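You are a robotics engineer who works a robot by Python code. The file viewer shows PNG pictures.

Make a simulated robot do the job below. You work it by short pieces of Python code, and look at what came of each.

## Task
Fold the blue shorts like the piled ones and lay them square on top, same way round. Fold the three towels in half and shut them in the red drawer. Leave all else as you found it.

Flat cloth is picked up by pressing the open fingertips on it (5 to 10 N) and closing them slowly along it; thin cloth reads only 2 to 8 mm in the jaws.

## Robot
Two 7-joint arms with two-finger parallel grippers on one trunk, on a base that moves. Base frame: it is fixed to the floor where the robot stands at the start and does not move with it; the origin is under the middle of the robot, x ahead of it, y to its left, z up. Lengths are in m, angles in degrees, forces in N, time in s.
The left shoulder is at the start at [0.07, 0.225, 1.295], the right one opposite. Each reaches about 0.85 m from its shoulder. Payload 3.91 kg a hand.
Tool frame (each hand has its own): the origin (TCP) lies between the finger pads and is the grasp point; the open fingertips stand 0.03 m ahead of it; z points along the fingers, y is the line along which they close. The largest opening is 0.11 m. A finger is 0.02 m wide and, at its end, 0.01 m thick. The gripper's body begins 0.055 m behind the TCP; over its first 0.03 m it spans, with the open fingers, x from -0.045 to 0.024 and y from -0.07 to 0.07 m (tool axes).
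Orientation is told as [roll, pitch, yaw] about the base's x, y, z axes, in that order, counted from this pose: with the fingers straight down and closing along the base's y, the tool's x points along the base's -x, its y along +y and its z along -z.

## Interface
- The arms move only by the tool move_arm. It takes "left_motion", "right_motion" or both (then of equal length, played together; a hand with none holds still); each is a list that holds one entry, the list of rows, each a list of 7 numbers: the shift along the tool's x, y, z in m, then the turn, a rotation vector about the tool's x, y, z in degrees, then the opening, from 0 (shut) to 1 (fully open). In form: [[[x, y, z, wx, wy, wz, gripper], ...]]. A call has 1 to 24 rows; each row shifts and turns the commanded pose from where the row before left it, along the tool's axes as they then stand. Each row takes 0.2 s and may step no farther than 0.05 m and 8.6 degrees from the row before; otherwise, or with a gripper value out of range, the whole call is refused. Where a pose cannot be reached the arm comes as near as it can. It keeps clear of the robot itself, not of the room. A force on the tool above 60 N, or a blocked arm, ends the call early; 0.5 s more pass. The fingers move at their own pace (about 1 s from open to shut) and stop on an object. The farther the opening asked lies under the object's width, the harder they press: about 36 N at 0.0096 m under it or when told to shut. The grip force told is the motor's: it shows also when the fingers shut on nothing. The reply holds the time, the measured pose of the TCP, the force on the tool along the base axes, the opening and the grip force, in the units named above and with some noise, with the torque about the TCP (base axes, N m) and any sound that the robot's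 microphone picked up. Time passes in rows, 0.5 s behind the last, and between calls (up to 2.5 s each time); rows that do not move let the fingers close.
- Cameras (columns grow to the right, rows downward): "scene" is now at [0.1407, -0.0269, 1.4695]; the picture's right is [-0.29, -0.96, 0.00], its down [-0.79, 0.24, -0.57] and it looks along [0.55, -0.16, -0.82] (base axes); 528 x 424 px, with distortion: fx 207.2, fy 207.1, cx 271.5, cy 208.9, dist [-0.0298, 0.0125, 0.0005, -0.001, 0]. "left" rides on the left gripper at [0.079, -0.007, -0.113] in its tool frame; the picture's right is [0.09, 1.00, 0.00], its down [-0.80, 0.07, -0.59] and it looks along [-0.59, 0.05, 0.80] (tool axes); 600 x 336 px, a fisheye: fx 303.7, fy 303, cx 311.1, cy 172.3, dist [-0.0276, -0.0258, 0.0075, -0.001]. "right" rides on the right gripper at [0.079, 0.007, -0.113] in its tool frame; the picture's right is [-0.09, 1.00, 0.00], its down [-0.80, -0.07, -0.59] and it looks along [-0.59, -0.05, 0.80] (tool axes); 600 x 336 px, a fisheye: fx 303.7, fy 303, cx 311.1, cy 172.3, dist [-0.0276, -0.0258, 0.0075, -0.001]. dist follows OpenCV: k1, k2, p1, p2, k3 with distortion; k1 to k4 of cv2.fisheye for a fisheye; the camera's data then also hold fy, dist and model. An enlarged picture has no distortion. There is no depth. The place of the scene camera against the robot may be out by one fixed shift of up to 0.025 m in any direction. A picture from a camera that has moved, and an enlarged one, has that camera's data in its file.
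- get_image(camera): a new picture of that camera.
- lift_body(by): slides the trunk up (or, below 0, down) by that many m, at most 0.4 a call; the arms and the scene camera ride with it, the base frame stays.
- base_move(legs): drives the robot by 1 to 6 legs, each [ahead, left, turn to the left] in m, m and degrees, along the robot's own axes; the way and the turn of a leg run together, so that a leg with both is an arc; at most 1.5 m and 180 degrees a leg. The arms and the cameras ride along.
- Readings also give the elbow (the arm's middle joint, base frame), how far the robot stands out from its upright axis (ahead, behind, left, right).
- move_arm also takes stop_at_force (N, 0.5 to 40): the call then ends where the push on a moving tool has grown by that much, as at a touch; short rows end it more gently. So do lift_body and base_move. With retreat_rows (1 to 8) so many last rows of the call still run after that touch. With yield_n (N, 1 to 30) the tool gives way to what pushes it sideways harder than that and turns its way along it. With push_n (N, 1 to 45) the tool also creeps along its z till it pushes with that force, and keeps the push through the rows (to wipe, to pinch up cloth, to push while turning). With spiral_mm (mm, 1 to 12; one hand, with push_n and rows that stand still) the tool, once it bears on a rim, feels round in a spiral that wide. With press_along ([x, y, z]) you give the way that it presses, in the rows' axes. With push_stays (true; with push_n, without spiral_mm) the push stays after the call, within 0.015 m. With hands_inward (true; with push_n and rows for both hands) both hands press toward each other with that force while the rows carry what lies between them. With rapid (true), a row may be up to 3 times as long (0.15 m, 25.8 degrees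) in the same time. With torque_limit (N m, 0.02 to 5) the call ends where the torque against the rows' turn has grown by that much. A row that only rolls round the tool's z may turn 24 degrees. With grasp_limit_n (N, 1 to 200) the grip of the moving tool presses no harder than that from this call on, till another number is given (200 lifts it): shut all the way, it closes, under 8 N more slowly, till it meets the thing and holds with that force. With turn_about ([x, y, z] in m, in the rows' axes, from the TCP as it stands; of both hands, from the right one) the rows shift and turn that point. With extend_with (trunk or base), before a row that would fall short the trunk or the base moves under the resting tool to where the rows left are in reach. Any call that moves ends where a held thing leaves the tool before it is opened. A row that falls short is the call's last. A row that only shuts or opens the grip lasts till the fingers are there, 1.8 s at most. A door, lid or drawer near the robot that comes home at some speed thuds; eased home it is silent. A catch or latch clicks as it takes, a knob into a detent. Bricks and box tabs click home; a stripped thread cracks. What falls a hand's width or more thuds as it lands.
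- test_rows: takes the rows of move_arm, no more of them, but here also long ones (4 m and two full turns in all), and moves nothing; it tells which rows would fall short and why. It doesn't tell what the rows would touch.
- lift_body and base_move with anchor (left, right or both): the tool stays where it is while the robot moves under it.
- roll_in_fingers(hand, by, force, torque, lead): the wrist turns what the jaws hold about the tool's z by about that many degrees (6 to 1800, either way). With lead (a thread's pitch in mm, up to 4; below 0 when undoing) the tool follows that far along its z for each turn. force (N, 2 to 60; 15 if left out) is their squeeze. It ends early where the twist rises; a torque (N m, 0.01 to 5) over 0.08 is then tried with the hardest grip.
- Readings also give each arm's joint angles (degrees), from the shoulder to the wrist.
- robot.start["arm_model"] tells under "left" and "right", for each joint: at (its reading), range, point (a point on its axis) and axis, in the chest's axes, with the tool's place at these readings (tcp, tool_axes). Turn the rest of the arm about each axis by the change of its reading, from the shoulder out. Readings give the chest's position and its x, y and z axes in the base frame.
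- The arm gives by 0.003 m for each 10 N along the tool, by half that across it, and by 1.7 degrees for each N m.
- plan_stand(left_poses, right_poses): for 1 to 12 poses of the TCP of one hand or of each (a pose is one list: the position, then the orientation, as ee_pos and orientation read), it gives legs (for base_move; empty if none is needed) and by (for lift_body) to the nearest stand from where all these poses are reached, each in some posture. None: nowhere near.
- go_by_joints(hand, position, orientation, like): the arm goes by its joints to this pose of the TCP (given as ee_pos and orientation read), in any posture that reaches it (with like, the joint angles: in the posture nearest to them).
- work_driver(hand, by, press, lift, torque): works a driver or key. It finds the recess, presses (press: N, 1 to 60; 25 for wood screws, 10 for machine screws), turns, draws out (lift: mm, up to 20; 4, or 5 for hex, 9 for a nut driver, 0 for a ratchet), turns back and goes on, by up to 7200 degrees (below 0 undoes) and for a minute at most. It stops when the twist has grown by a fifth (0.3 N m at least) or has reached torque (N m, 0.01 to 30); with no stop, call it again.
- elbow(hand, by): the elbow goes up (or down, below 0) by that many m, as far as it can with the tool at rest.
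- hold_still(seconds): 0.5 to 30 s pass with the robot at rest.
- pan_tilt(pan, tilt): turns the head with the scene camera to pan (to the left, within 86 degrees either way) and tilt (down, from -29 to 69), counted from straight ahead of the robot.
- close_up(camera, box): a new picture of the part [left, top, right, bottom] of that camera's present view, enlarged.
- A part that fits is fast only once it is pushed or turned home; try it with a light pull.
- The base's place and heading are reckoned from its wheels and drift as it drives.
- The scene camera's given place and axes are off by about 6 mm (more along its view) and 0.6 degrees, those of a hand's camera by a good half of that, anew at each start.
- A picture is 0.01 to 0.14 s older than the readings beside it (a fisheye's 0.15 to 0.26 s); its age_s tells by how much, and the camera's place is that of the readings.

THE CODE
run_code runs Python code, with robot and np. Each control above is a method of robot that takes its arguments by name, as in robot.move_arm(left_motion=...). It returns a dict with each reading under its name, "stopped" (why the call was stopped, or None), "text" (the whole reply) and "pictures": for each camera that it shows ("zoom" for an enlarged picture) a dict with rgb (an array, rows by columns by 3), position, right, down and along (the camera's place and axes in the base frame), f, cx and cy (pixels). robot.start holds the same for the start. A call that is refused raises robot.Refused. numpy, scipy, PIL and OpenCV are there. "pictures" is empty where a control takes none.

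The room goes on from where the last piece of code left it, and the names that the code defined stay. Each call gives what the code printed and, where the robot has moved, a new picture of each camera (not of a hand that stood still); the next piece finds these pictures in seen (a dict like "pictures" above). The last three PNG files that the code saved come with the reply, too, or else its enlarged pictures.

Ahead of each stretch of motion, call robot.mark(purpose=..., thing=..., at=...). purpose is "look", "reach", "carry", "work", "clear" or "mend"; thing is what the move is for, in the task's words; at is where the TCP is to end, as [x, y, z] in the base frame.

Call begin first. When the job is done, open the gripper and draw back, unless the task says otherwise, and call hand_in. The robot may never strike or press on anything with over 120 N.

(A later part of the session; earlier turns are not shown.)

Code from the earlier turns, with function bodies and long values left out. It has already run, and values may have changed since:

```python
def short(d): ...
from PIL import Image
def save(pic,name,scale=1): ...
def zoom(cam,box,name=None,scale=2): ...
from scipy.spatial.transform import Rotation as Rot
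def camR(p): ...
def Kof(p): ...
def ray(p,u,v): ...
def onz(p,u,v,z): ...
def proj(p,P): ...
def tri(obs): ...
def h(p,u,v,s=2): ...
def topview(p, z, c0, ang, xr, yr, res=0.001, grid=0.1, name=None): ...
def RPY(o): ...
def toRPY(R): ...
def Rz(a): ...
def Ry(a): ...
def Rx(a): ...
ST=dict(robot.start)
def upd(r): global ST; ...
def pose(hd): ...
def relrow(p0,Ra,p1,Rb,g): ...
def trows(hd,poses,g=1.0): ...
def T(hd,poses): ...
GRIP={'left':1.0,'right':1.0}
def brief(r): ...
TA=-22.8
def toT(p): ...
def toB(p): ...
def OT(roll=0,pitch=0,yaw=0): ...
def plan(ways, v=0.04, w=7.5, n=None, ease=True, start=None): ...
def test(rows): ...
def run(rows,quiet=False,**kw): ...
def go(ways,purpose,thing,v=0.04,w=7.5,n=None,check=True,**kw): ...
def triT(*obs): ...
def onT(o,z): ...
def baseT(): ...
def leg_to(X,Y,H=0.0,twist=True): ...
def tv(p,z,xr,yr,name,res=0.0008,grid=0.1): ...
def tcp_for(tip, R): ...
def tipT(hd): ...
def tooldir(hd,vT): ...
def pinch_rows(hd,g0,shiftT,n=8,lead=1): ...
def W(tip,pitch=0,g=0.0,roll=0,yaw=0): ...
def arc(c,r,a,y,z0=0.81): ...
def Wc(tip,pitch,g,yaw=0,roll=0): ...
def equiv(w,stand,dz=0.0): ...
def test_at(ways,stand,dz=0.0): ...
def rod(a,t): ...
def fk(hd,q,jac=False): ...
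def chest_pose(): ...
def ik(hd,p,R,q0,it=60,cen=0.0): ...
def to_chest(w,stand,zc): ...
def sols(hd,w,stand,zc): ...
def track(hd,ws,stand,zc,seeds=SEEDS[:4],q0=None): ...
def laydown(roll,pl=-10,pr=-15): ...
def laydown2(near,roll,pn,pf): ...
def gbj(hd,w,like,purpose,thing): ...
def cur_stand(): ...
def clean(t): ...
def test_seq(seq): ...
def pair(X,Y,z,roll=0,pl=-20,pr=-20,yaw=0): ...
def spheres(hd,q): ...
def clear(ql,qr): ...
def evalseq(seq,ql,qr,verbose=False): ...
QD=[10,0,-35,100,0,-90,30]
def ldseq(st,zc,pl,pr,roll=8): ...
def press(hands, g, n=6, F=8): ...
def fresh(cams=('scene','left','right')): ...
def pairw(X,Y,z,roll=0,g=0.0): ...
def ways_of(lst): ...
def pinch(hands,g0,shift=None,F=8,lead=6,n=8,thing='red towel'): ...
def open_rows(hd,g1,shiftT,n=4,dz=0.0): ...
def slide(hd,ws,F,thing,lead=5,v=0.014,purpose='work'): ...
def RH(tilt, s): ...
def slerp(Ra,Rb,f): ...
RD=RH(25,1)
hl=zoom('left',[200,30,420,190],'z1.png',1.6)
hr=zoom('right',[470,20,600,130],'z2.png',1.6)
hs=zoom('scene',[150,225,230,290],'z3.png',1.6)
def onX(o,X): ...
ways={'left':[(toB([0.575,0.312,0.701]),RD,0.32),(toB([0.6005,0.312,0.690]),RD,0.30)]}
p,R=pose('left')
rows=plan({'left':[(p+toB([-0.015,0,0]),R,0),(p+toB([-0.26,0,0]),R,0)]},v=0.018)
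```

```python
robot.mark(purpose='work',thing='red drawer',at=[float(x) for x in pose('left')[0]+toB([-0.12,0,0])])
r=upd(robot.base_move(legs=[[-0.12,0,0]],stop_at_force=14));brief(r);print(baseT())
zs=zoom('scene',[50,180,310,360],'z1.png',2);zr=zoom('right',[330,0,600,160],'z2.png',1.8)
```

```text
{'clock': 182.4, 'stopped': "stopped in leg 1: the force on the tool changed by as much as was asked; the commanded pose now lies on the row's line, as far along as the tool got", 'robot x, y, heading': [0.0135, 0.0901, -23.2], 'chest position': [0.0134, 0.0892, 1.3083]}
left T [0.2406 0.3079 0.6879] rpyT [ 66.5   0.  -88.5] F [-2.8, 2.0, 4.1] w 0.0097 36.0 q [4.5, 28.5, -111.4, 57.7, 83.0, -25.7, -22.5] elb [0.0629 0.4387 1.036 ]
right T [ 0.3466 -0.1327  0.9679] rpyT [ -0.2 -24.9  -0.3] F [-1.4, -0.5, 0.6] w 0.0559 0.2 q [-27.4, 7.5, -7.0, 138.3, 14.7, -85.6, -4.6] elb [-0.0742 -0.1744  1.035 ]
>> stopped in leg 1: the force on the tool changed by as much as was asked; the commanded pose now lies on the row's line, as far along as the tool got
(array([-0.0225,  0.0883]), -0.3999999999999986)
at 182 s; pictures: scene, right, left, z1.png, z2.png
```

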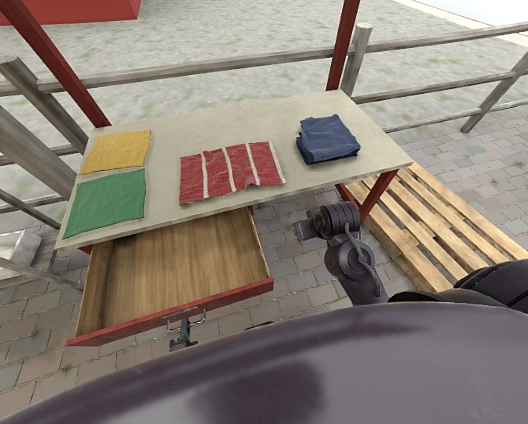

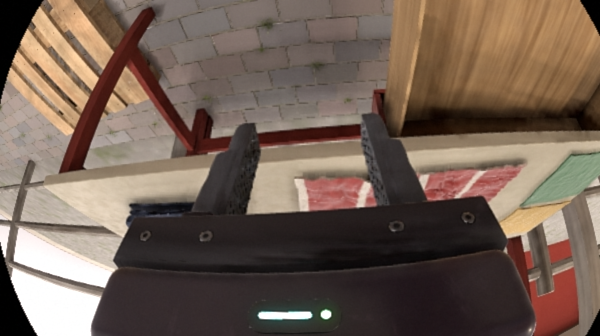

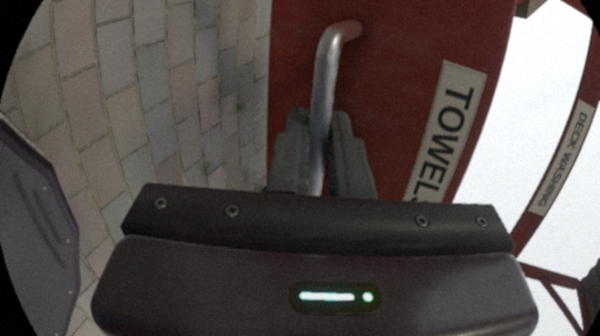

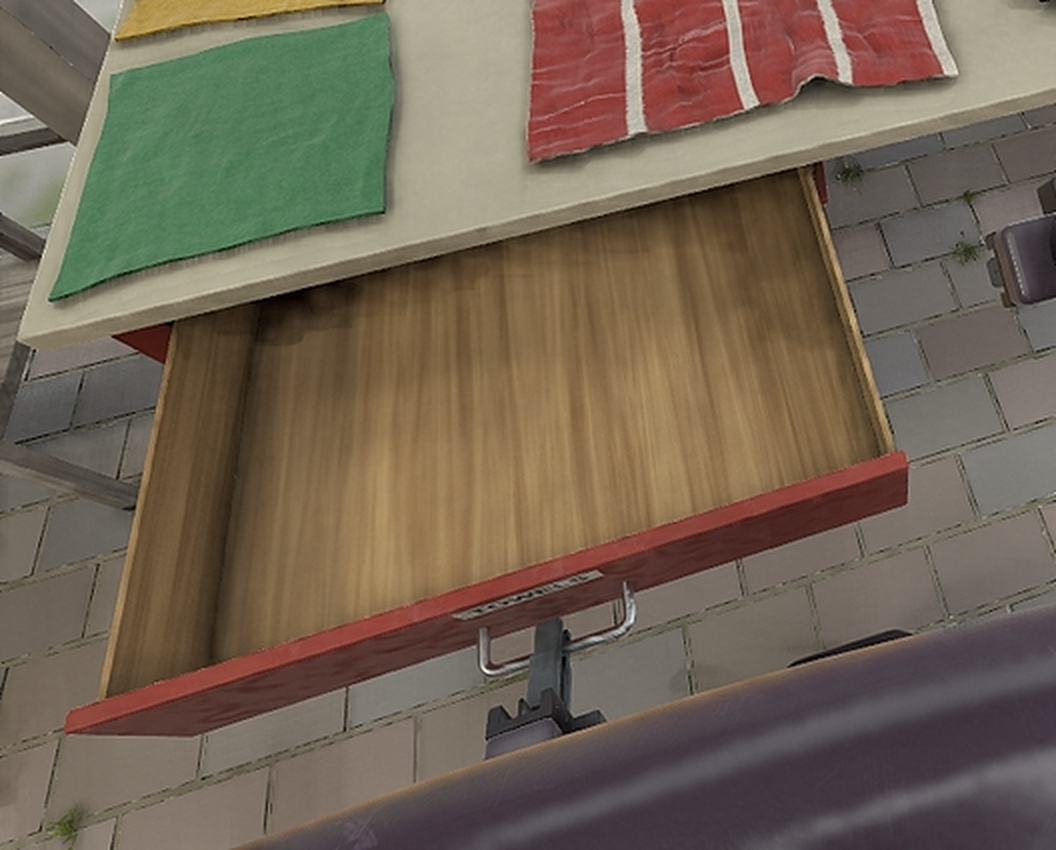

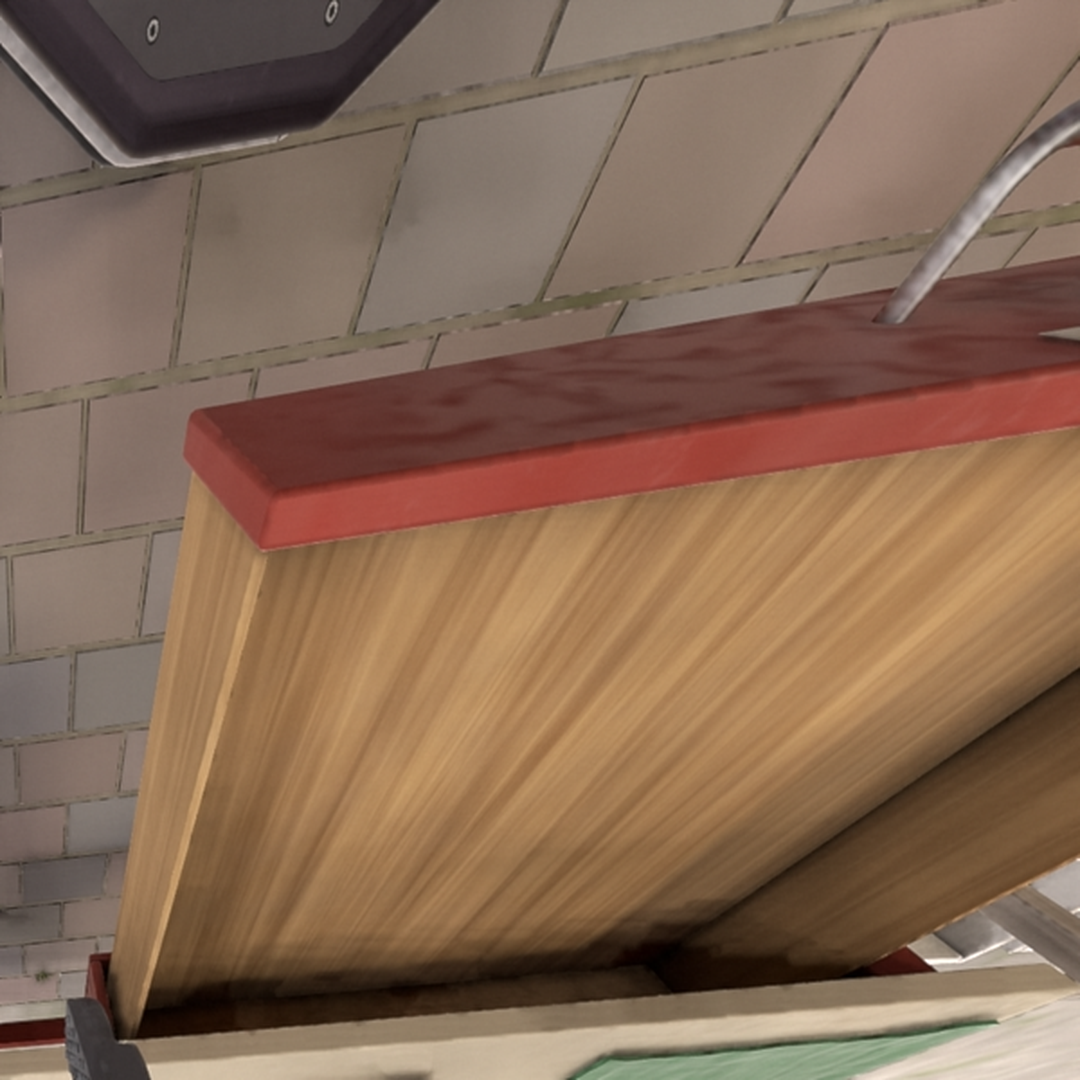

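```python
print('front top R outer',triT(h(zs,907,462),h(zr,273,492,1.8)),'inner',triT(h(zs,903,451),h(zr,263,550,1.8)))
print('front bottom R',triT(h(zs,907,502),h(zr,192,411,1.8)))
def line_plane(o1,o2):
    p,d1=ray(*o1);_,d2=ray(*o2);n=np.cross(d1,d2);return toT(p),toT(n/np.linalg.norm(n))
def inter(pl1,pl2,X):
    A=np.array([pl1[1],pl2[1],[1,0,0]]);b=np.array([pl1[1]@pl1[0],pl2[1]@pl2[0],X]);return np.linalg.solve(A,b)
fl1=line_plane(h(zs,215,660),h(zs,258,310));fl2=line_plane(h(zr,1078,672,1.8),h(zr,700,930,1.8))
print('left floor edge',inter(fl1,fl2,0.35),inter(fl1,fl2,0.65))
t1=line_plane(h(zs,888,450),h(zs,810,172));t2=line_plane(h(zr,262,585,1.8),h(zr,138,1035,1.8))
print('right wall top',inter(t1,t2,0.35),inter(t1,t2,0.6))
for z in (0.63,0.64): print('rear floor',onT(h(zr,170,1003,1.8),z),onT(h(zr,650,962,1.8),z))
print('table edge',onT(h(zs,30,338),0.801),onT(h(zs,1050,103),0.801))
print('left wall top',onT(h(zs,105,695),0.745),onT(h(zs,172,325),0.745),'front L',onT(h(zs,68,712),0.755))
```

```text
front top R outer (array([ 0.3053, -0.0078,  0.7457]), array([0.0075, 0.0075])) inner (array([ 0.3179, -0.0067,  0.7471]), array([0.0047, 0.0047]))
front bottom R (array([ 0.3035, -0.0086,  0.6178]), array([0.0065, 0.0065]))
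left floor edge [0.35   0.6176 0.6396] [0.65   0.6235 0.64  ]
right wall top [0.35   0.004  0.7307] [0.6    0.0016 0.7511]
rear floor [0.7524 0.0842 0.63  ] [0.7479 0.6403 0.63  ]
rear floor [0.7396 0.0791 0.64  ] [0.7351 0.6215 0.64  ]
table edge [0.6288 0.7061 0.801 ] [ 0.614  -0.2618  0.801 ]
left wall top [0.3261 0.624  0.745 ] [0.6461 0.6318 0.745 ] front L [0.3194 0.64   0.755 ]
at 182 s; pictures: none, as the robot has not moved
```

```python
def RW(yaw,lean=0,fwd=0):
    # lean: tilt about the closing axis (as pitch), fwd: fingers tipped toward +X of the table
    return Rz(TA)@Ry(-fwd)@Rz(yaw)@RPY([0,lean,0])
def WT(tip,R,g=0.0): return (toB(tip)-0.03*R[:,2],R,g)
def redpick(z,pl=-12,pr=-12): return {'left':W([0.725,0.04,z],pl),'right':W([0.95,0.037,z],pr)}
def line2(c,yaw,half,z,lean=-12,fwd=0,g=0.0,ryaw=0):
    d=np.array([np.cos(np.radians(yaw)),np.sin(np.radians(yaw))])*half
    return {'left':WT([c[0]-d[0],c[1]-d[1],z],RW(yaw,lean,fwd),g),'right':WT([c[0]+d[0],c[1]+d[1],z],RW(yaw+ryaw,lean if not ryaw else -lean,fwd),g)}
for st in ((0.29,-0.14,22),(0.29,-0.18,28),(0.29,-0.22,35)):
    for zc in (1.26,1.308):
        print(st,zc,evalseq([(redpick(0.804),st,zc)],QD,QD))
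for Xs in (-0.05,0.0,0.05):
  for zc in (1.2,1.25,1.3):
    st=(Xs,0.185,0)
    seq=[(line2((x,0.185),-90,0.1125,z,-8,f),st,zc) for x,z,f in((0.33,0.89,10),(0.45,0.73,10),(0.5,0.675,15),(0.565,0.652,22))]
    print(st,zc,evalseq(seq,[10,0,-35,100,0,-90,-60],[10,0,-35,100,0,-90,120]))
```

```text
(0.29, -0.14, 22) 1.26 (np.float64(20.6), np.float64(14.5), np.float64(0.057))
(0.29, -0.14, 22) 1.308 (np.float64(22.2), np.float64(12.5), np.float64(0.065))
(0.29, -0.18, 28) 1.26 (np.float64(17.7), np.float64(16.5), np.float64(0.062))
(0.29, -0.18, 28) 1.308 (np.float64(19.7), np.float64(14.7), np.float64(0.067))
(0.29, -0.22, 35) 1.26 (np.float64(14.3), np.float64(19.6), np.float64(0.066))
(0.29, -0.22, 35) 1.308 (np.float64(16.5), np.float64(18.3), np.float64(0.067))
(-0.05, 0.185, 0) 1.2 (np.float64(-3.1), np.float64(-27.1), np.float64(0.07))
(-0.05, 0.185, 0) 1.25 (np.float64(8.6), np.float64(0.7), np.float64(0.07))
(-0.05, 0.185, 0) 1.3 (np.float64(17.4), np.float64(9.3), np.float64(0.07))
(0.0, 0.185, 0) 1.2 (np.float64(0.6), np.float64(-26.1), np.float64(0.07))
(0.0, 0.185, 0) 1.25 (np.float64(5.3), np.float64(0.6), np.float64(0.07))
(0.0, 0.185, 0) 1.3 (np.float64(11.1), np.float64(9.5), np.float64(0.07))
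(0.05, 0.185, 0) 1.2 (np.float64(-25.8), np.float64(-27.5), np.float64(0.066))
(0.05, 0.185, 0) 1.25 (np.float64(0.0), np.float64(1.3), np.float64(0.07))
(0.05, 0.185, 0) 1.3 (np.float64(4.5), np.float64(9.7), np.float64(0.07))
at 182 s; pictures: none, as the robot has not moved
```

```python
PICK=(0.29,-0.15,24)
wp=redpick(0.905);wp={'left':W([0.715,0.04,0.905],-12,0.42),'right':W([0.915,0.0,0.905],-18,0.42)}
wl=equiv(wp['left'],PICK);wr=equiv(wp['right'],PICK)
print(toT(wl[0]),toT(wr[0]))
p,R=pose('left');pr_,Rr_=pose('right')
GRIP['left']=0.32
ways={'right':[(pr_,Rr_,0.5),(pr_+toB([0.04,0,0]),slerp(Rr_,wr[1],0.15),0.5),((pr_+wr[0])/2+toB([0.03,-0.04,0.0]),slerp(Rr_,wr[1],0.6),0.45),wr],
      'left':[(p+toB([-0.035,0,0.017]),R,0.32),(toB([0.205,0.30,0.78]),slerp(R,wl[1],0.3),0.4),(toB([0.28,0.24,0.90]),slerp(R,wl[1],0.7),0.42),wl]}
rows=plan(ways,v=0.04,w=7.5)
rows={'right':[[0,0,0,0,0,0,0.5]]*2+rows['right'],'left':[[0,0,0,0,0,0,0.32]]*2+rows['left']}
t=clean(test(rows));print(t,len(rows['left']))
if 'short' not in t:
    robot.mark(purpose='clear',thing='red drawer',at=[float(x) for x in wl[0]])
    r=run(rows)
```

```text
[0.4427 0.0859 0.9356] [ 0.6054 -0.0318  0.9354]
left hand would fall short: row 13, 14, 15, 16, 17, 18, 19 (row 13: the arm would meet the robot's body; short by 0.004 m and 1.0 degrees; another posture of the arm reaches the last pose) 19
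at 182 s; pictures: scene
```

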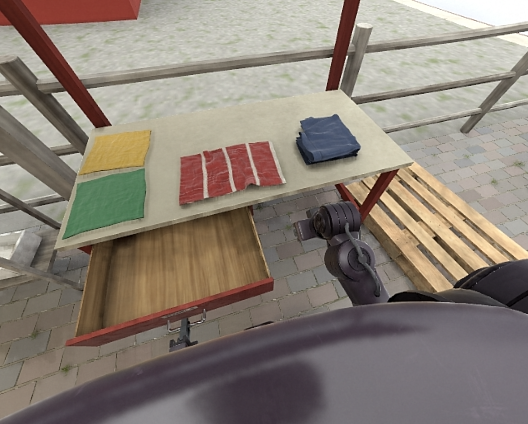

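```python
def fkB(hd,q):
    cp,cR=chest_pose(); p,R,P=fk(hd,q); return cp+cR@p,cR@R,(cp+P@cR.T)
def ikB(hd,w,q0,cen=15):
    cp,cR=chest_pose(); return ik(hd,cR.T@(w[0]-cp),cR.T@w[1],q0,cen=cen)
q0=np.array(ST['left_joint angles'])
w1=(p+toB([-0.04,0,0.02]),R,0.32); w2=(toB([0.19,0.31,0.80]),slerp(R,wl[1],0.15),0.4)
q2=ikB('left',w2,ikB('left',w1,q0)[0])[0]; q3=ikB('left',wl,QD)[0]; print(np.round(q2),np.round(q3))
mids=[]
for f in (0.25,0.5,0.75):
    a_,b_,P=fkB('left',q2+(q3-q2)*f); mids.append((a_,b_,0.42)); print(toT(a_),np.round(toRPY(Rz(-TA)@b_)))
wsl=[w1,w2]+mids+[wl]
wsr=[(pr_+(wr[0]-pr_)*f,slerp(Rr_,wr[1],f),0.45) for f in (0.0,0.1,0.3,0.55,0.8,1)]
ways={'right':wsr,'left':wsl}
rows=plan(ways,v=0.04,w=7.5)
rows={'right':[[0,0,0,0,0,0,0.5]]*2+rows['right'],'left':[[0,0,0,0,0,0,0.32]]*2+rows['left']}
t=clean(test(rows));print(t,len(rows['left']))
```

```text
[-38.  43. -57. 106.  65.  -6. -51.] [ 10.  -4. -31. 100.   1. -98.   6.]
[0.2773 0.2506 0.7678] [ 41. -20. -62.]
[0.3549 0.1828 0.7838] [ 22. -24. -44.]
[0.4118 0.1232 0.8439] [  7. -20. -31.]
left hand would fall short: row 18 (row 18: the arm would meet the robot's body; short by 0.006 m and 1.0 degrees; another posture of the arm reaches the last pose) 19
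at 182 s; pictures: scene
```

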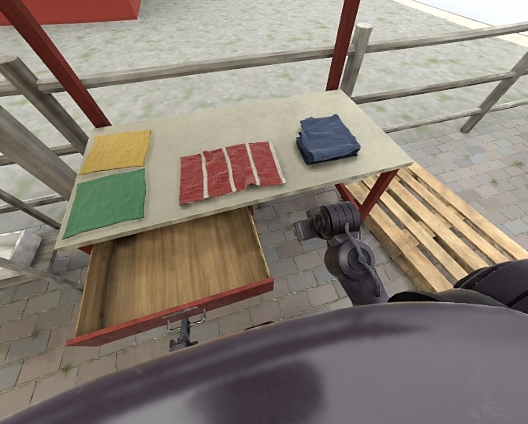

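```python
wsl=[w1,(toB([0.195,0.31,0.80]),slerp(R,wl[1],0.15),0.4),(toB([0.27,0.29,0.91]),slerp(R,wl[1],0.4),0.42)]
wsr=[(pr_+(wr[0]-pr_)*f,slerp(Rr_,wr[1],f),0.42) for f in (0.1,0.55,1)]
rows=plan({'right':wsr,'left':wsl},v=0.04,w=7.5)
rows={'right':[[0,0,0,0,0,0,0.5]]*2+rows['right'],'left':[[0,0,0,0,0,0,0.32]]*2+rows['left']}
t=clean(test(rows));print(t,len(rows['left']))
if 'short' not in t:
    P10=fresh(('scene',)); zred=zoom('scene',[165,130,300,215],'z1.png',2)
    robot.mark(purpose='clear',thing='red drawer',at=[float(x) for x in wsl[-1][0]])
    r=run(rows)
    r=gbj('left',wl,q3,'reach','red towel');brief(r)
```

```text
every row is in reach 12
{'clock': 185.8, 'stopped': None, 'robot x, y, heading': [0.0135, 0.0901, -23.2], 'chest position': [0.0157, 0.089, 1.3084]}
left T [0.2705 0.2904 0.9102] rpyT [ 42.4 -13.8 -65.4] F [-0.5, 2.4, 2.4] w 0.0448 0.2 q [-26.2, 48.5, -57.5, 134.9, 71.5, -42.9, -58.6] elb [-0.0344  0.5257  1.114 ]
right T [ 0.6047 -0.0308  0.9353] rpyT [  0.  -18.  -24.4] F [0.3, -0.2, 0.1] w 0.0459 0.0 q [31.5, -0.3, -26.0, 72.5, 19.6, -89.0, 28.5] elb [ 0.2169 -0.129   1.062 ]
>> left joints allow a turn about the tool's z of: [120.0, -250.0]
>> right joints allow a turn about the tool's z of: [110.0, -360.0]
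Traceback (most recent call last):
  File "code87", line 11, in <module>
    r=gbj('left',wl,q3,'reach','red towel');brief(r)
  File "code41", line 4, in gbj
    r=upd(robot.go_by_joints(hand=hd,position=[float(x) for x in w[0]],orientation=[float(x) for x in toRPY(w[1])],like=[float(x) for x in like]))
          ~~~~~~~~~~~~~~~~~~^^^^^^^^^^^^^^^^^^^^^^^^^^^^^^^^^^^^^^^^^^^^^^^^^^^^^^^^^^^^^^^^^^^^^^^^^^^^^^^^^^^^^^^^^^^^^^^^^^^^^^^^^^^^^^^^^^^^^
Refused: it found no way there; nothing moved
at 186 s; pictures: scene, right, left, z1.png
```

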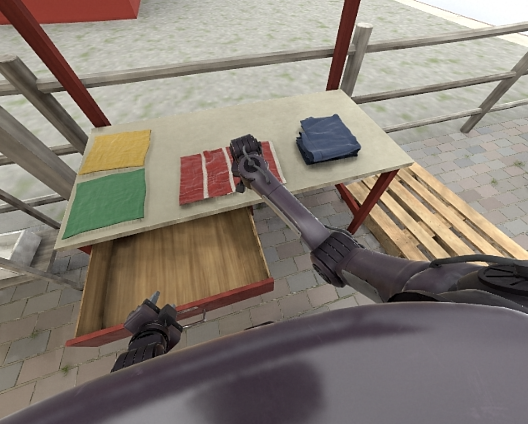

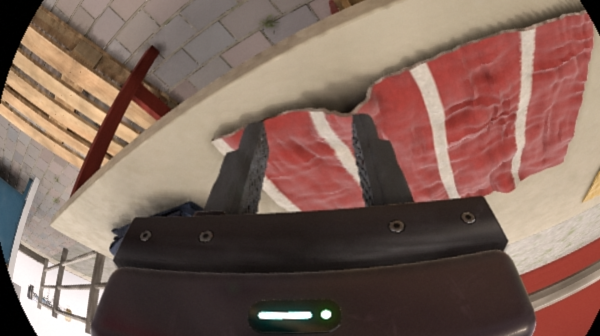

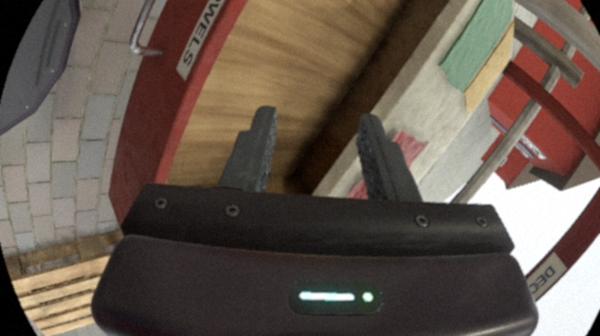

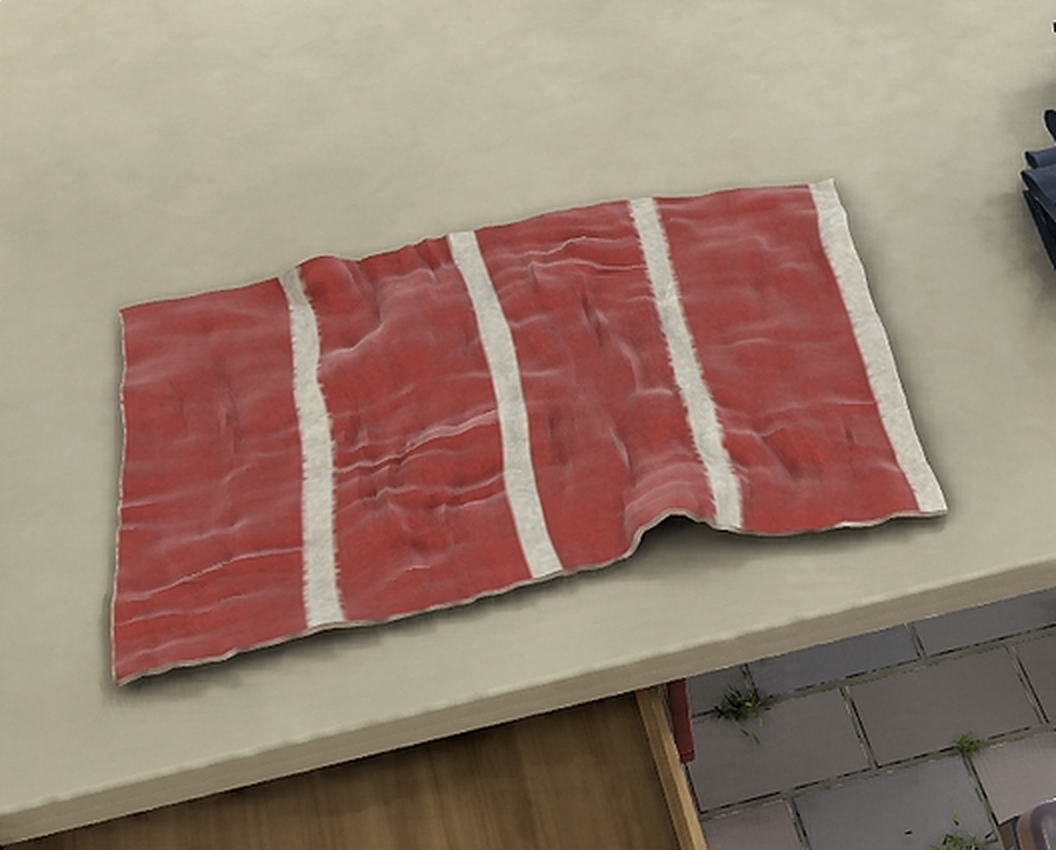

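```python
cands={}
for nm,mid in {'a':[(toB([0.42,0.29,0.93]),wl[1],0.42)],'b':[(toB([0.45,0.27,0.92]),OT(0,-20,0),0.42)],'c':[(toB([0.38,0.27,0.92]),OT(0,-25,-20),0.42)],'d':[],'e':[(toB([0.5,0.25,0.92]),OT(10,-25,-30),0.42)]}.items():
    rows=plan({'left':mid+[wl]},v=0.04,w=7.5);cands[nm]=rows;print(nm,len(rows['left']),clean(test(rows)))
```

```text
a 14 left hand would fall short: row 11, 12, 13, 14 (row 11: the arm would meet the robot's body; short by 0.041 m and 0.0 degrees; another posture of the arm reaches the last pose)
b 16 every row is in reach
c 14 every row is in reach
d 9 left hand would fall short: row 4, 5, 6, 7, 8, 9 (row 4: the arm would meet the robot's body; short by 0.009 m and 2.0 degrees; another posture of the arm reaches the last pose)
e 13 every row is in reach
at 186 s; pictures: scene
```

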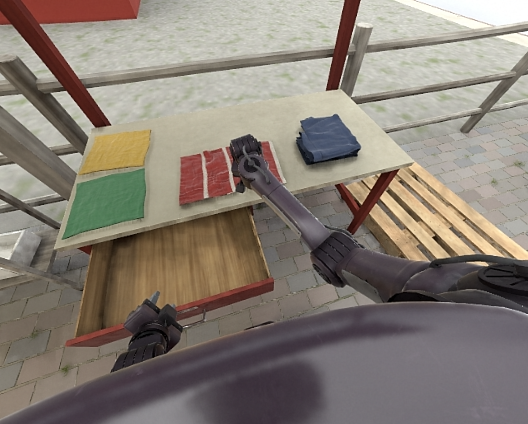

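```python
robot.mark(purpose='reach',thing='red towel',at=[float(x) for x in toB([0.715,0.04,0.935])])
r=run(cands['c'])
r=upd(robot.base_move(legs=[leg_to(*PICK)]));brief(r);print(baseT(),tipT('left'),tipT('right'))
P11=fresh()
Image.fromarray(np.hstack([tv(P11[c],0.805,(0.62,1.08),(-0.25,0.35),None,res=0.001,grid=0.05) for c in ('scene','left','right')])).save('top.png')
print([onT(h(zred,*uv),0.805) for uv in ((118,683),(120,310),(833,180),(946,512),(563,570),(474,232),(526,400))])
```

```text
{'clock': 190.3, 'stopped': None, 'robot x, y, heading': [0.0135, 0.0902, -23.2], 'chest position': [0.0178, 0.0872, 1.3088]}
left T [0.4428 0.0854 0.9359] rpyT [  0.1 -12.2 -24.3] F [-0.8, 1.0, 0.3] w 0.0448 0.1 q [65.5, 18.5, -80.6, 91.4, -82.1, -32.2, 132.9] elb [0.3149 0.3862 1.191 ]
right T [ 0.605  -0.0313  0.9351] rpyT [ -0.  -18.  -24.3] F [1.0, -1.6, 1.1] w 0.0459 0.0 q [31.2, -0.1, -26.2, 73.1, 19.7, -89.2, 28.5] elb [ 0.2164 -0.1303  1.062 ]
>> left joints allow a turn about the tool's z of: [190.0, -40.0]
{'clock': 193.3, 'stopped': None, 'robot x, y, heading': [0.2131, -0.2548, 1.5], 'chest position': [0.2187, -0.2566, 1.3088]}
left T [0.7206 0.0371 0.9355] rpyT [ -0.1 -11.9   0.2] F [-0.6, 1.4, 1.6] w 0.0448 0.0 q [65.4, 18.4, -80.4, 91.1, -82.2, -31.9, 132.6] elb [0.4786 0.2576 1.191 ]
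right T [ 0.9171 -0.0015  0.935 ] rpyT [  0.1 -18.    0.1] F [1.0, -2.0, 0.6] w 0.0459 0.1 q [31.3, -0.1, -26.1, 73.0, 19.7, -89.1, 28.5] elb [ 0.6032 -0.253   1.062 ]
(array([ 0.2952, -0.1523]), 24.3) [0.721  0.037  0.9049] [ 0.9206 -0.0015  0.9046]
[array([0.6915, 0.2724, 0.805 ]), array([0.9863, 0.2567, 0.805 ]), array([ 0.9784, -0.2051,  0.805 ]), array([ 0.677, -0.179,  0.805]), array([0.6986, 0.0356, 0.805 ]), array([0.9957, 0.0333, 0.805 ]), array([0.8341, 0.0301, 0.805 ])]
at 193 s; pictures: scene, right, left, top.png
```

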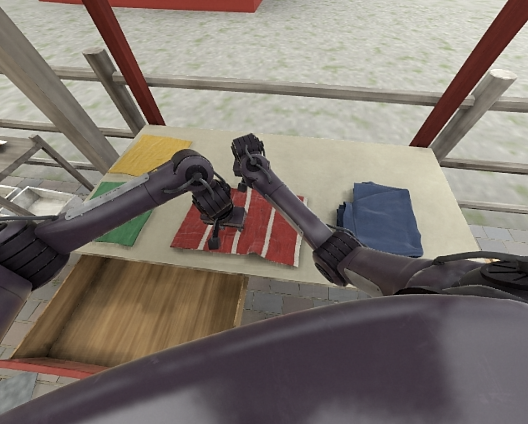

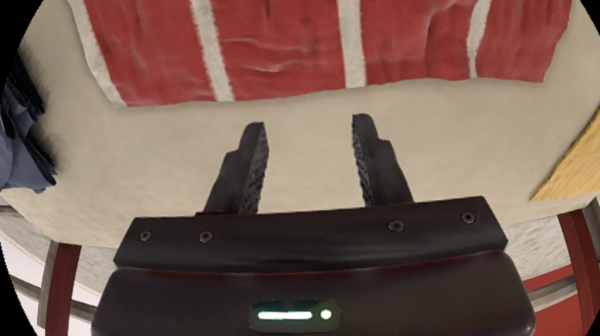

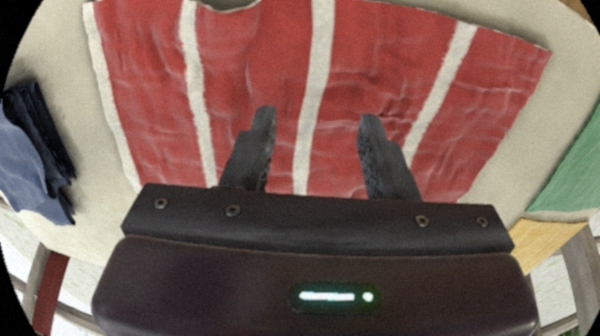

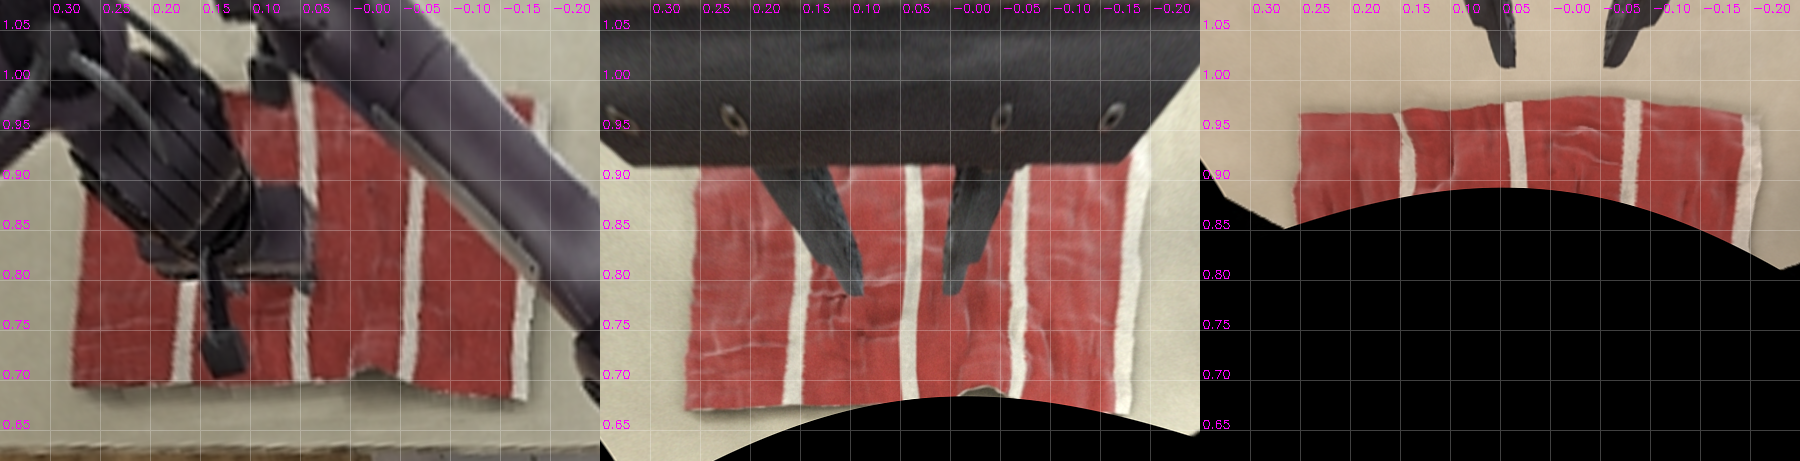

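```python
cs=cur_stand();zc=ST['chest position'][2]
def redpick(z,g=0.0,pl=-12,pr=-12): return {'left':W([0.72,0.033,z],pl,g),'right':W([0.945,0.027,z],pr,g)}
for Xs,z2 in ((-0.03,1.3),(-0.05,1.28),(-0.07,1.26),(-0.02,1.33)):
    st=(Xs,0.185,0)
    seq=[(redpick(z),cs,zc) for z in (0.85,0.804)]+[(redpick(1.05),cs,1.44)]
    seq+=[(line2(c,yw,0.1125,1.05,-10,f),st,1.44) for c,yw,f in (((Xs+0.53,0.14),-35,0),((Xs+0.44,0.17),-60,5),((0.25,0.185),-90,10))]
    seq+=[(line2((x,0.185),-90,0.1125,z,-8,f),st,z2) for x,z,f in((0.25,0.935,10),(0.36,0.89,10),(0.45,0.75,10),(0.5,0.68,15),(0.565,0.652,22))]
    print(Xs,z2,test_seq(seq))
```

```text
-0.03 1.3 every row is in reach
-0.05 1.28 right hand would fall short: row 7 (row 7: joint 6 at its end; short by 0.01 m and 0.0 degrees; another posture of the arm reaches the last pose)
-0.07 1.26 right hand would fall short: row 7, 8 (row 7: joint 6 at its end; short by 0.038 m and 1.0 degrees; another posture of the arm reaches the last pose)
-0.02 1.33 every row is in reach
at 193 s; pictures: scene
```

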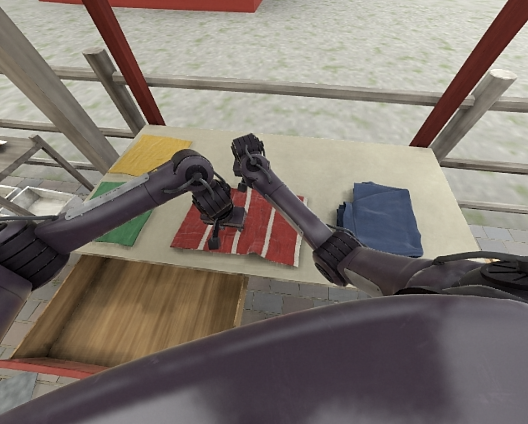

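```python
r=go(ways_of([redpick(0.84,0.42),redpick(0.809,0.42)]),'reach','red towel',v=0.025)
if r: r=pinch(['left','right'],0.42,F=9,lead=6)
```

```text
{'clock': 195.8, 'stopped': None, 'robot x, y, heading': [0.2131, -0.2548, 1.5], 'chest position': [0.2188, -0.2563, 1.3096]}
left T [0.7196 0.0335 0.8397] rpyT [ -0.1 -11.9   0.2] F [-3.6, 0.7, -0.2] w 0.0448 0.1 q [61.7, 16.6, -92.4, 81.6, -63.7, -32.2, 122.9] elb [0.476  0.2457 1.17  ]
right T [0.9445 0.0266 0.8402] rpyT [ -0.1 -11.9  -0. ] F [1.9, 0.1, -0.1] w 0.0459 0.1 q [43.3, -9.6, -15.6, 36.2, 12.9, -70.8, 29.7] elb [ 0.6265 -0.1923  1.109 ]
>> left joints allow a turn about the tool's z of: [330.0, -200.0]
>> right joints allow a turn about the tool's z of: [60.0, -260.0]
{'clock': 203.0, 'stopped': None, 'robot x, y, heading': [0.2131, -0.2548, 1.5], 'chest position': [0.2162, -0.2561, 1.3097]}
left T [0.7202 0.0324 0.8338] rpyT [ -0.2 -12.2  -0.1] F [-2.4, -0.6, 9.4] w 0.0041 36.3 q [61.1, 16.2, -92.6, 80.3, -62.3, -32.3, 121.3] elb [0.4749 0.243  1.167 ]
right T [0.9449 0.0286 0.8343] rpyT [  0.1 -12.2   0.1] F [1.5, 0.3, 8.3] w 0.0043 35.9 q [44.9, -10.1, -15.0, 32.3, 12.2, -68.2, 30.2] elb [ 0.6299 -0.1876  1.115 ]
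>> left_mean force: [-2.44, 0.75, 8.38]
>> right_mean force: [1.33, -0.69, 8.31]
>> left joints allow a turn about the tool's z of: [330.0, -190.0]
>> right joints allow a turn about the tool's z of: [170.0, -260.0]
[array([0.7207, 0.0323, 0.8032]), array([0.9454, 0.0287, 0.8037])]
at 203 s; pictures: scene, right, left
```

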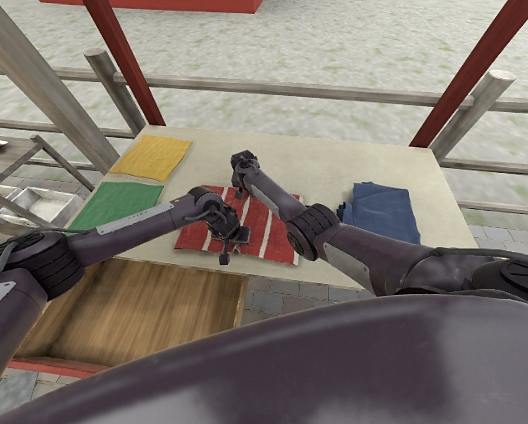

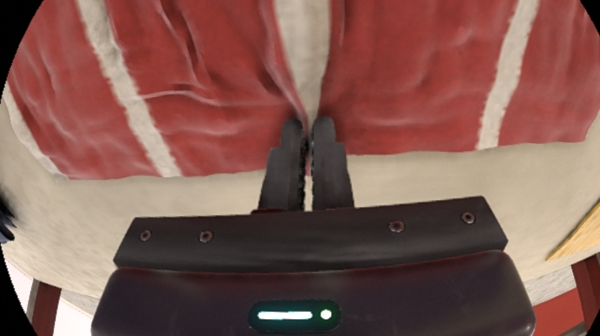

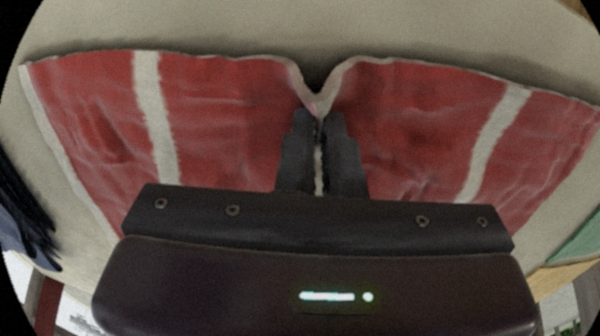

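```python
robot.mark(purpose='work',thing='red towel',at=[float(x) for x in toB([0.945,0.027,1.08])])
r=upd(robot.lift_body(by=0.13));brief(r)
DS=(-0.025,0.185,0)
def eqd(d,st): return {k:equiv(w,st) for k,w in d.items()}
lst=[redpick(1.0),line2((0.815,0.025),-6,0.1115,1.055,-11,0)]+[eqd(line2(c,yw,0.1115,1.058,-10,f),DS) for c,yw,f in (((0.42,0.17),-55,4),((0.26,0.185),-90,10))]
rows=plan(ways_of(lst),v=0.03,w=6);print(len(rows['left']),clean(test(rows)))
```

```text
{'clock': 205.2, 'stopped': None, 'robot x, y, heading': [0.2131, -0.2548, 1.5], 'chest position': [0.2197, -0.2562, 1.438]}
left T [0.72   0.0337 0.9589] rpyT [ -0.  -12.   -0.1] F [1.9, 0.5, 0.8] w 0.0041 35.8 q [60.9, 16.3, -92.9, 80.5, -62.1, -32.5, 121.3] elb [0.4745 0.244  1.295 ]
right T [0.9452 0.0274 0.9578] rpyT [ -0.2 -11.9   0.1] F [1.3, 0.1, 0.2] w 0.0041 35.8 q [44.5, -9.9, -15.3, 32.5, 11.8, -68.3, 30.8] elb [ 0.6284 -0.1893  1.241 ]
19 every row is in reach
at 206 s; pictures: scene, right, left
```

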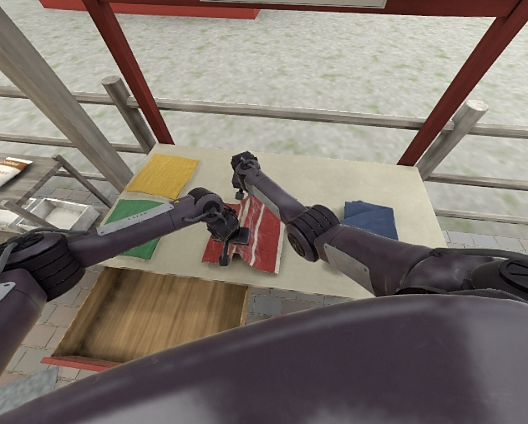

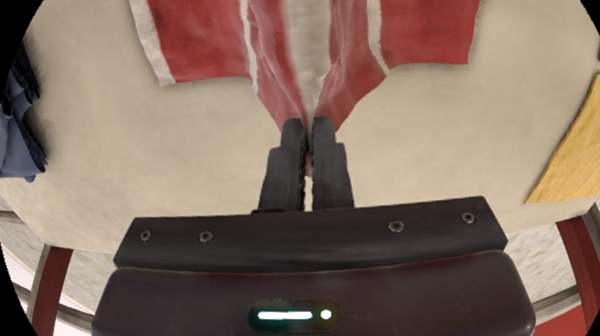

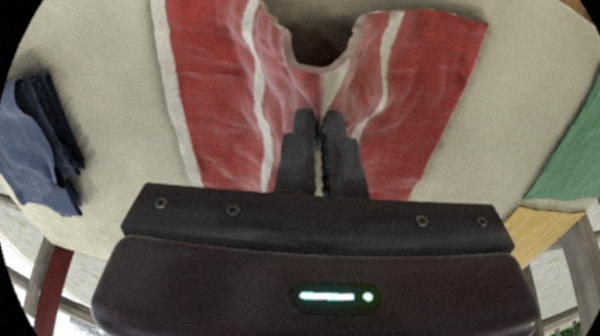

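```python
def spacing(rows):
    S={hd:list(pose(hd)) for hd in rows};out=[]
    for i in range(len(rows['left'])):
        tp={}
        for hd in rows:
            p,R=S[hd];w=rows[hd][i];p=p+R@np.array(w[:3]);R=R@Rot.from_rotvec(np.radians(w[3:6])).as_matrix();S[hd]=[p,R];tp[hd]=p+0.03*R[:,2]
        out.append(np.linalg.norm(tp['left']-tp['right']))
    return np.round(out,3)
print(spacing(rows))
if spacing(rows).max()<0.229:
    robot.mark(purpose='carry',thing='red towel',at=[float(x) for x in toB([0.255,0.07,1.087])])
    r=run(rows)
    r=upd(robot.base_move(legs=[leg_to(*DS)]));brief(r);print(baseT(),tipT('left'),tipT('right'))
```

```text
[0.225 0.225 0.225 0.225 0.224 0.222 0.221 0.222 0.224 0.223 0.221 0.219 0.218 0.218 0.219 0.22  0.221 0.223 0.223]
{'clock': 210.9, 'stopped': None, 'robot x, y, heading': [0.2131, -0.2548, 1.5], 'chest position': [0.2161, -0.256, 1.4383]}
left T [0.5014 0.069  1.0874] rpyT [ 10.   -9.7 -67.3] F [-1.9, 1.8, -0.3] w 0.0038 36.4 q [82.1, 50.9, -108.9, 141.4, -66.0, -31.9, 82.9] elb [0.3605 0.3631 1.404 ]
right T [ 0.5925 -0.1341  1.0861] rpyT [ 10.3  -9.5 -67.4] F [-0.6, -0.4, -0.6] w 0.0041 36.4 q [-1.2, 33.4, -54.0, 136.8, 11.1, -111.5, 138.6] elb [ 0.5192 -0.4662  1.179 ]
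>> left joints allow a turn about the tool's z of: [260.0, -90.0]
>> right joints allow a turn about the tool's z of: [40.0, -110.0]
{'clock': 214.1, 'stopped': None, 'robot x, y, heading': [0.0477, 0.192, -22.8], 'chest position': [0.0535, 0.1836, 1.4383]}
left T [0.2538 0.3098 1.0875] rpyT [ 10.   -9.6 -91.3] F [-0.4, 1.6, -0.9] w 0.0038 35.9 q [82.1, 50.7, -108.8, 141.3, -66.1, -31.8, 83.0] elb [0.2437 0.6383 1.404 ]
right T [0.254  0.0871 1.0852] rpyT [ 10.3  -9.6 -91.6] F [1.4, -0.2, 0.4] w 0.0041 35.9 q [-1.1, 33.4, -54.0, 136.7, 11.1, -111.5, 138.9] elb [ 0.0506 -0.1848  1.179 ]
(array([-0.0304,  0.1955]), 0.0) [0.259  0.3107 1.0574] [0.2594 0.088  1.0551]
at 214 s; pictures: scene, right, left
```

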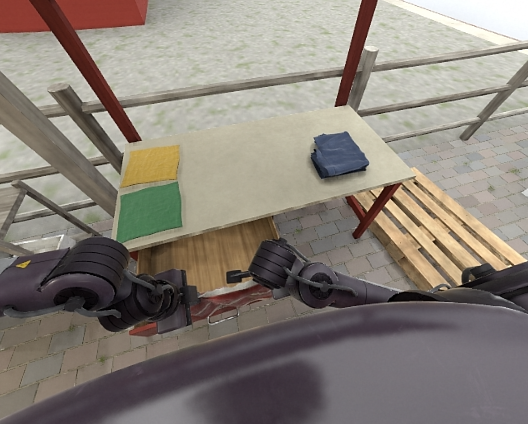

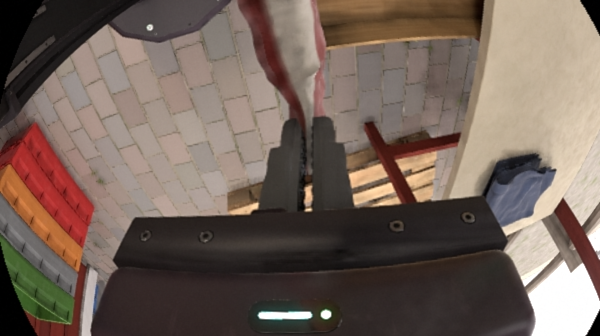

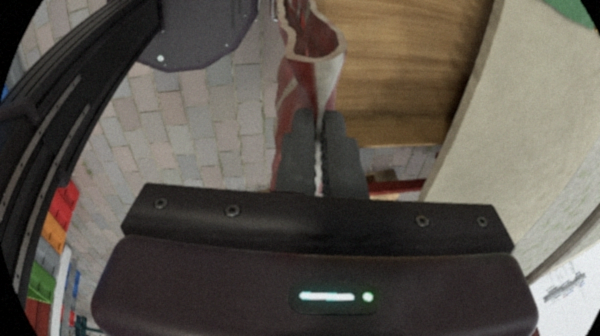

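```python
zl=zoom('left',[190,0,450,60],'z1.png',1.8);zs=zoom('scene',[110,200,320,350],'z2.png',2);zr=zoom('right',[220,0,500,60],'z3.png',1.8)
```

```text
at 216 s; pictures: z1.png, z2.png, z3.png
```

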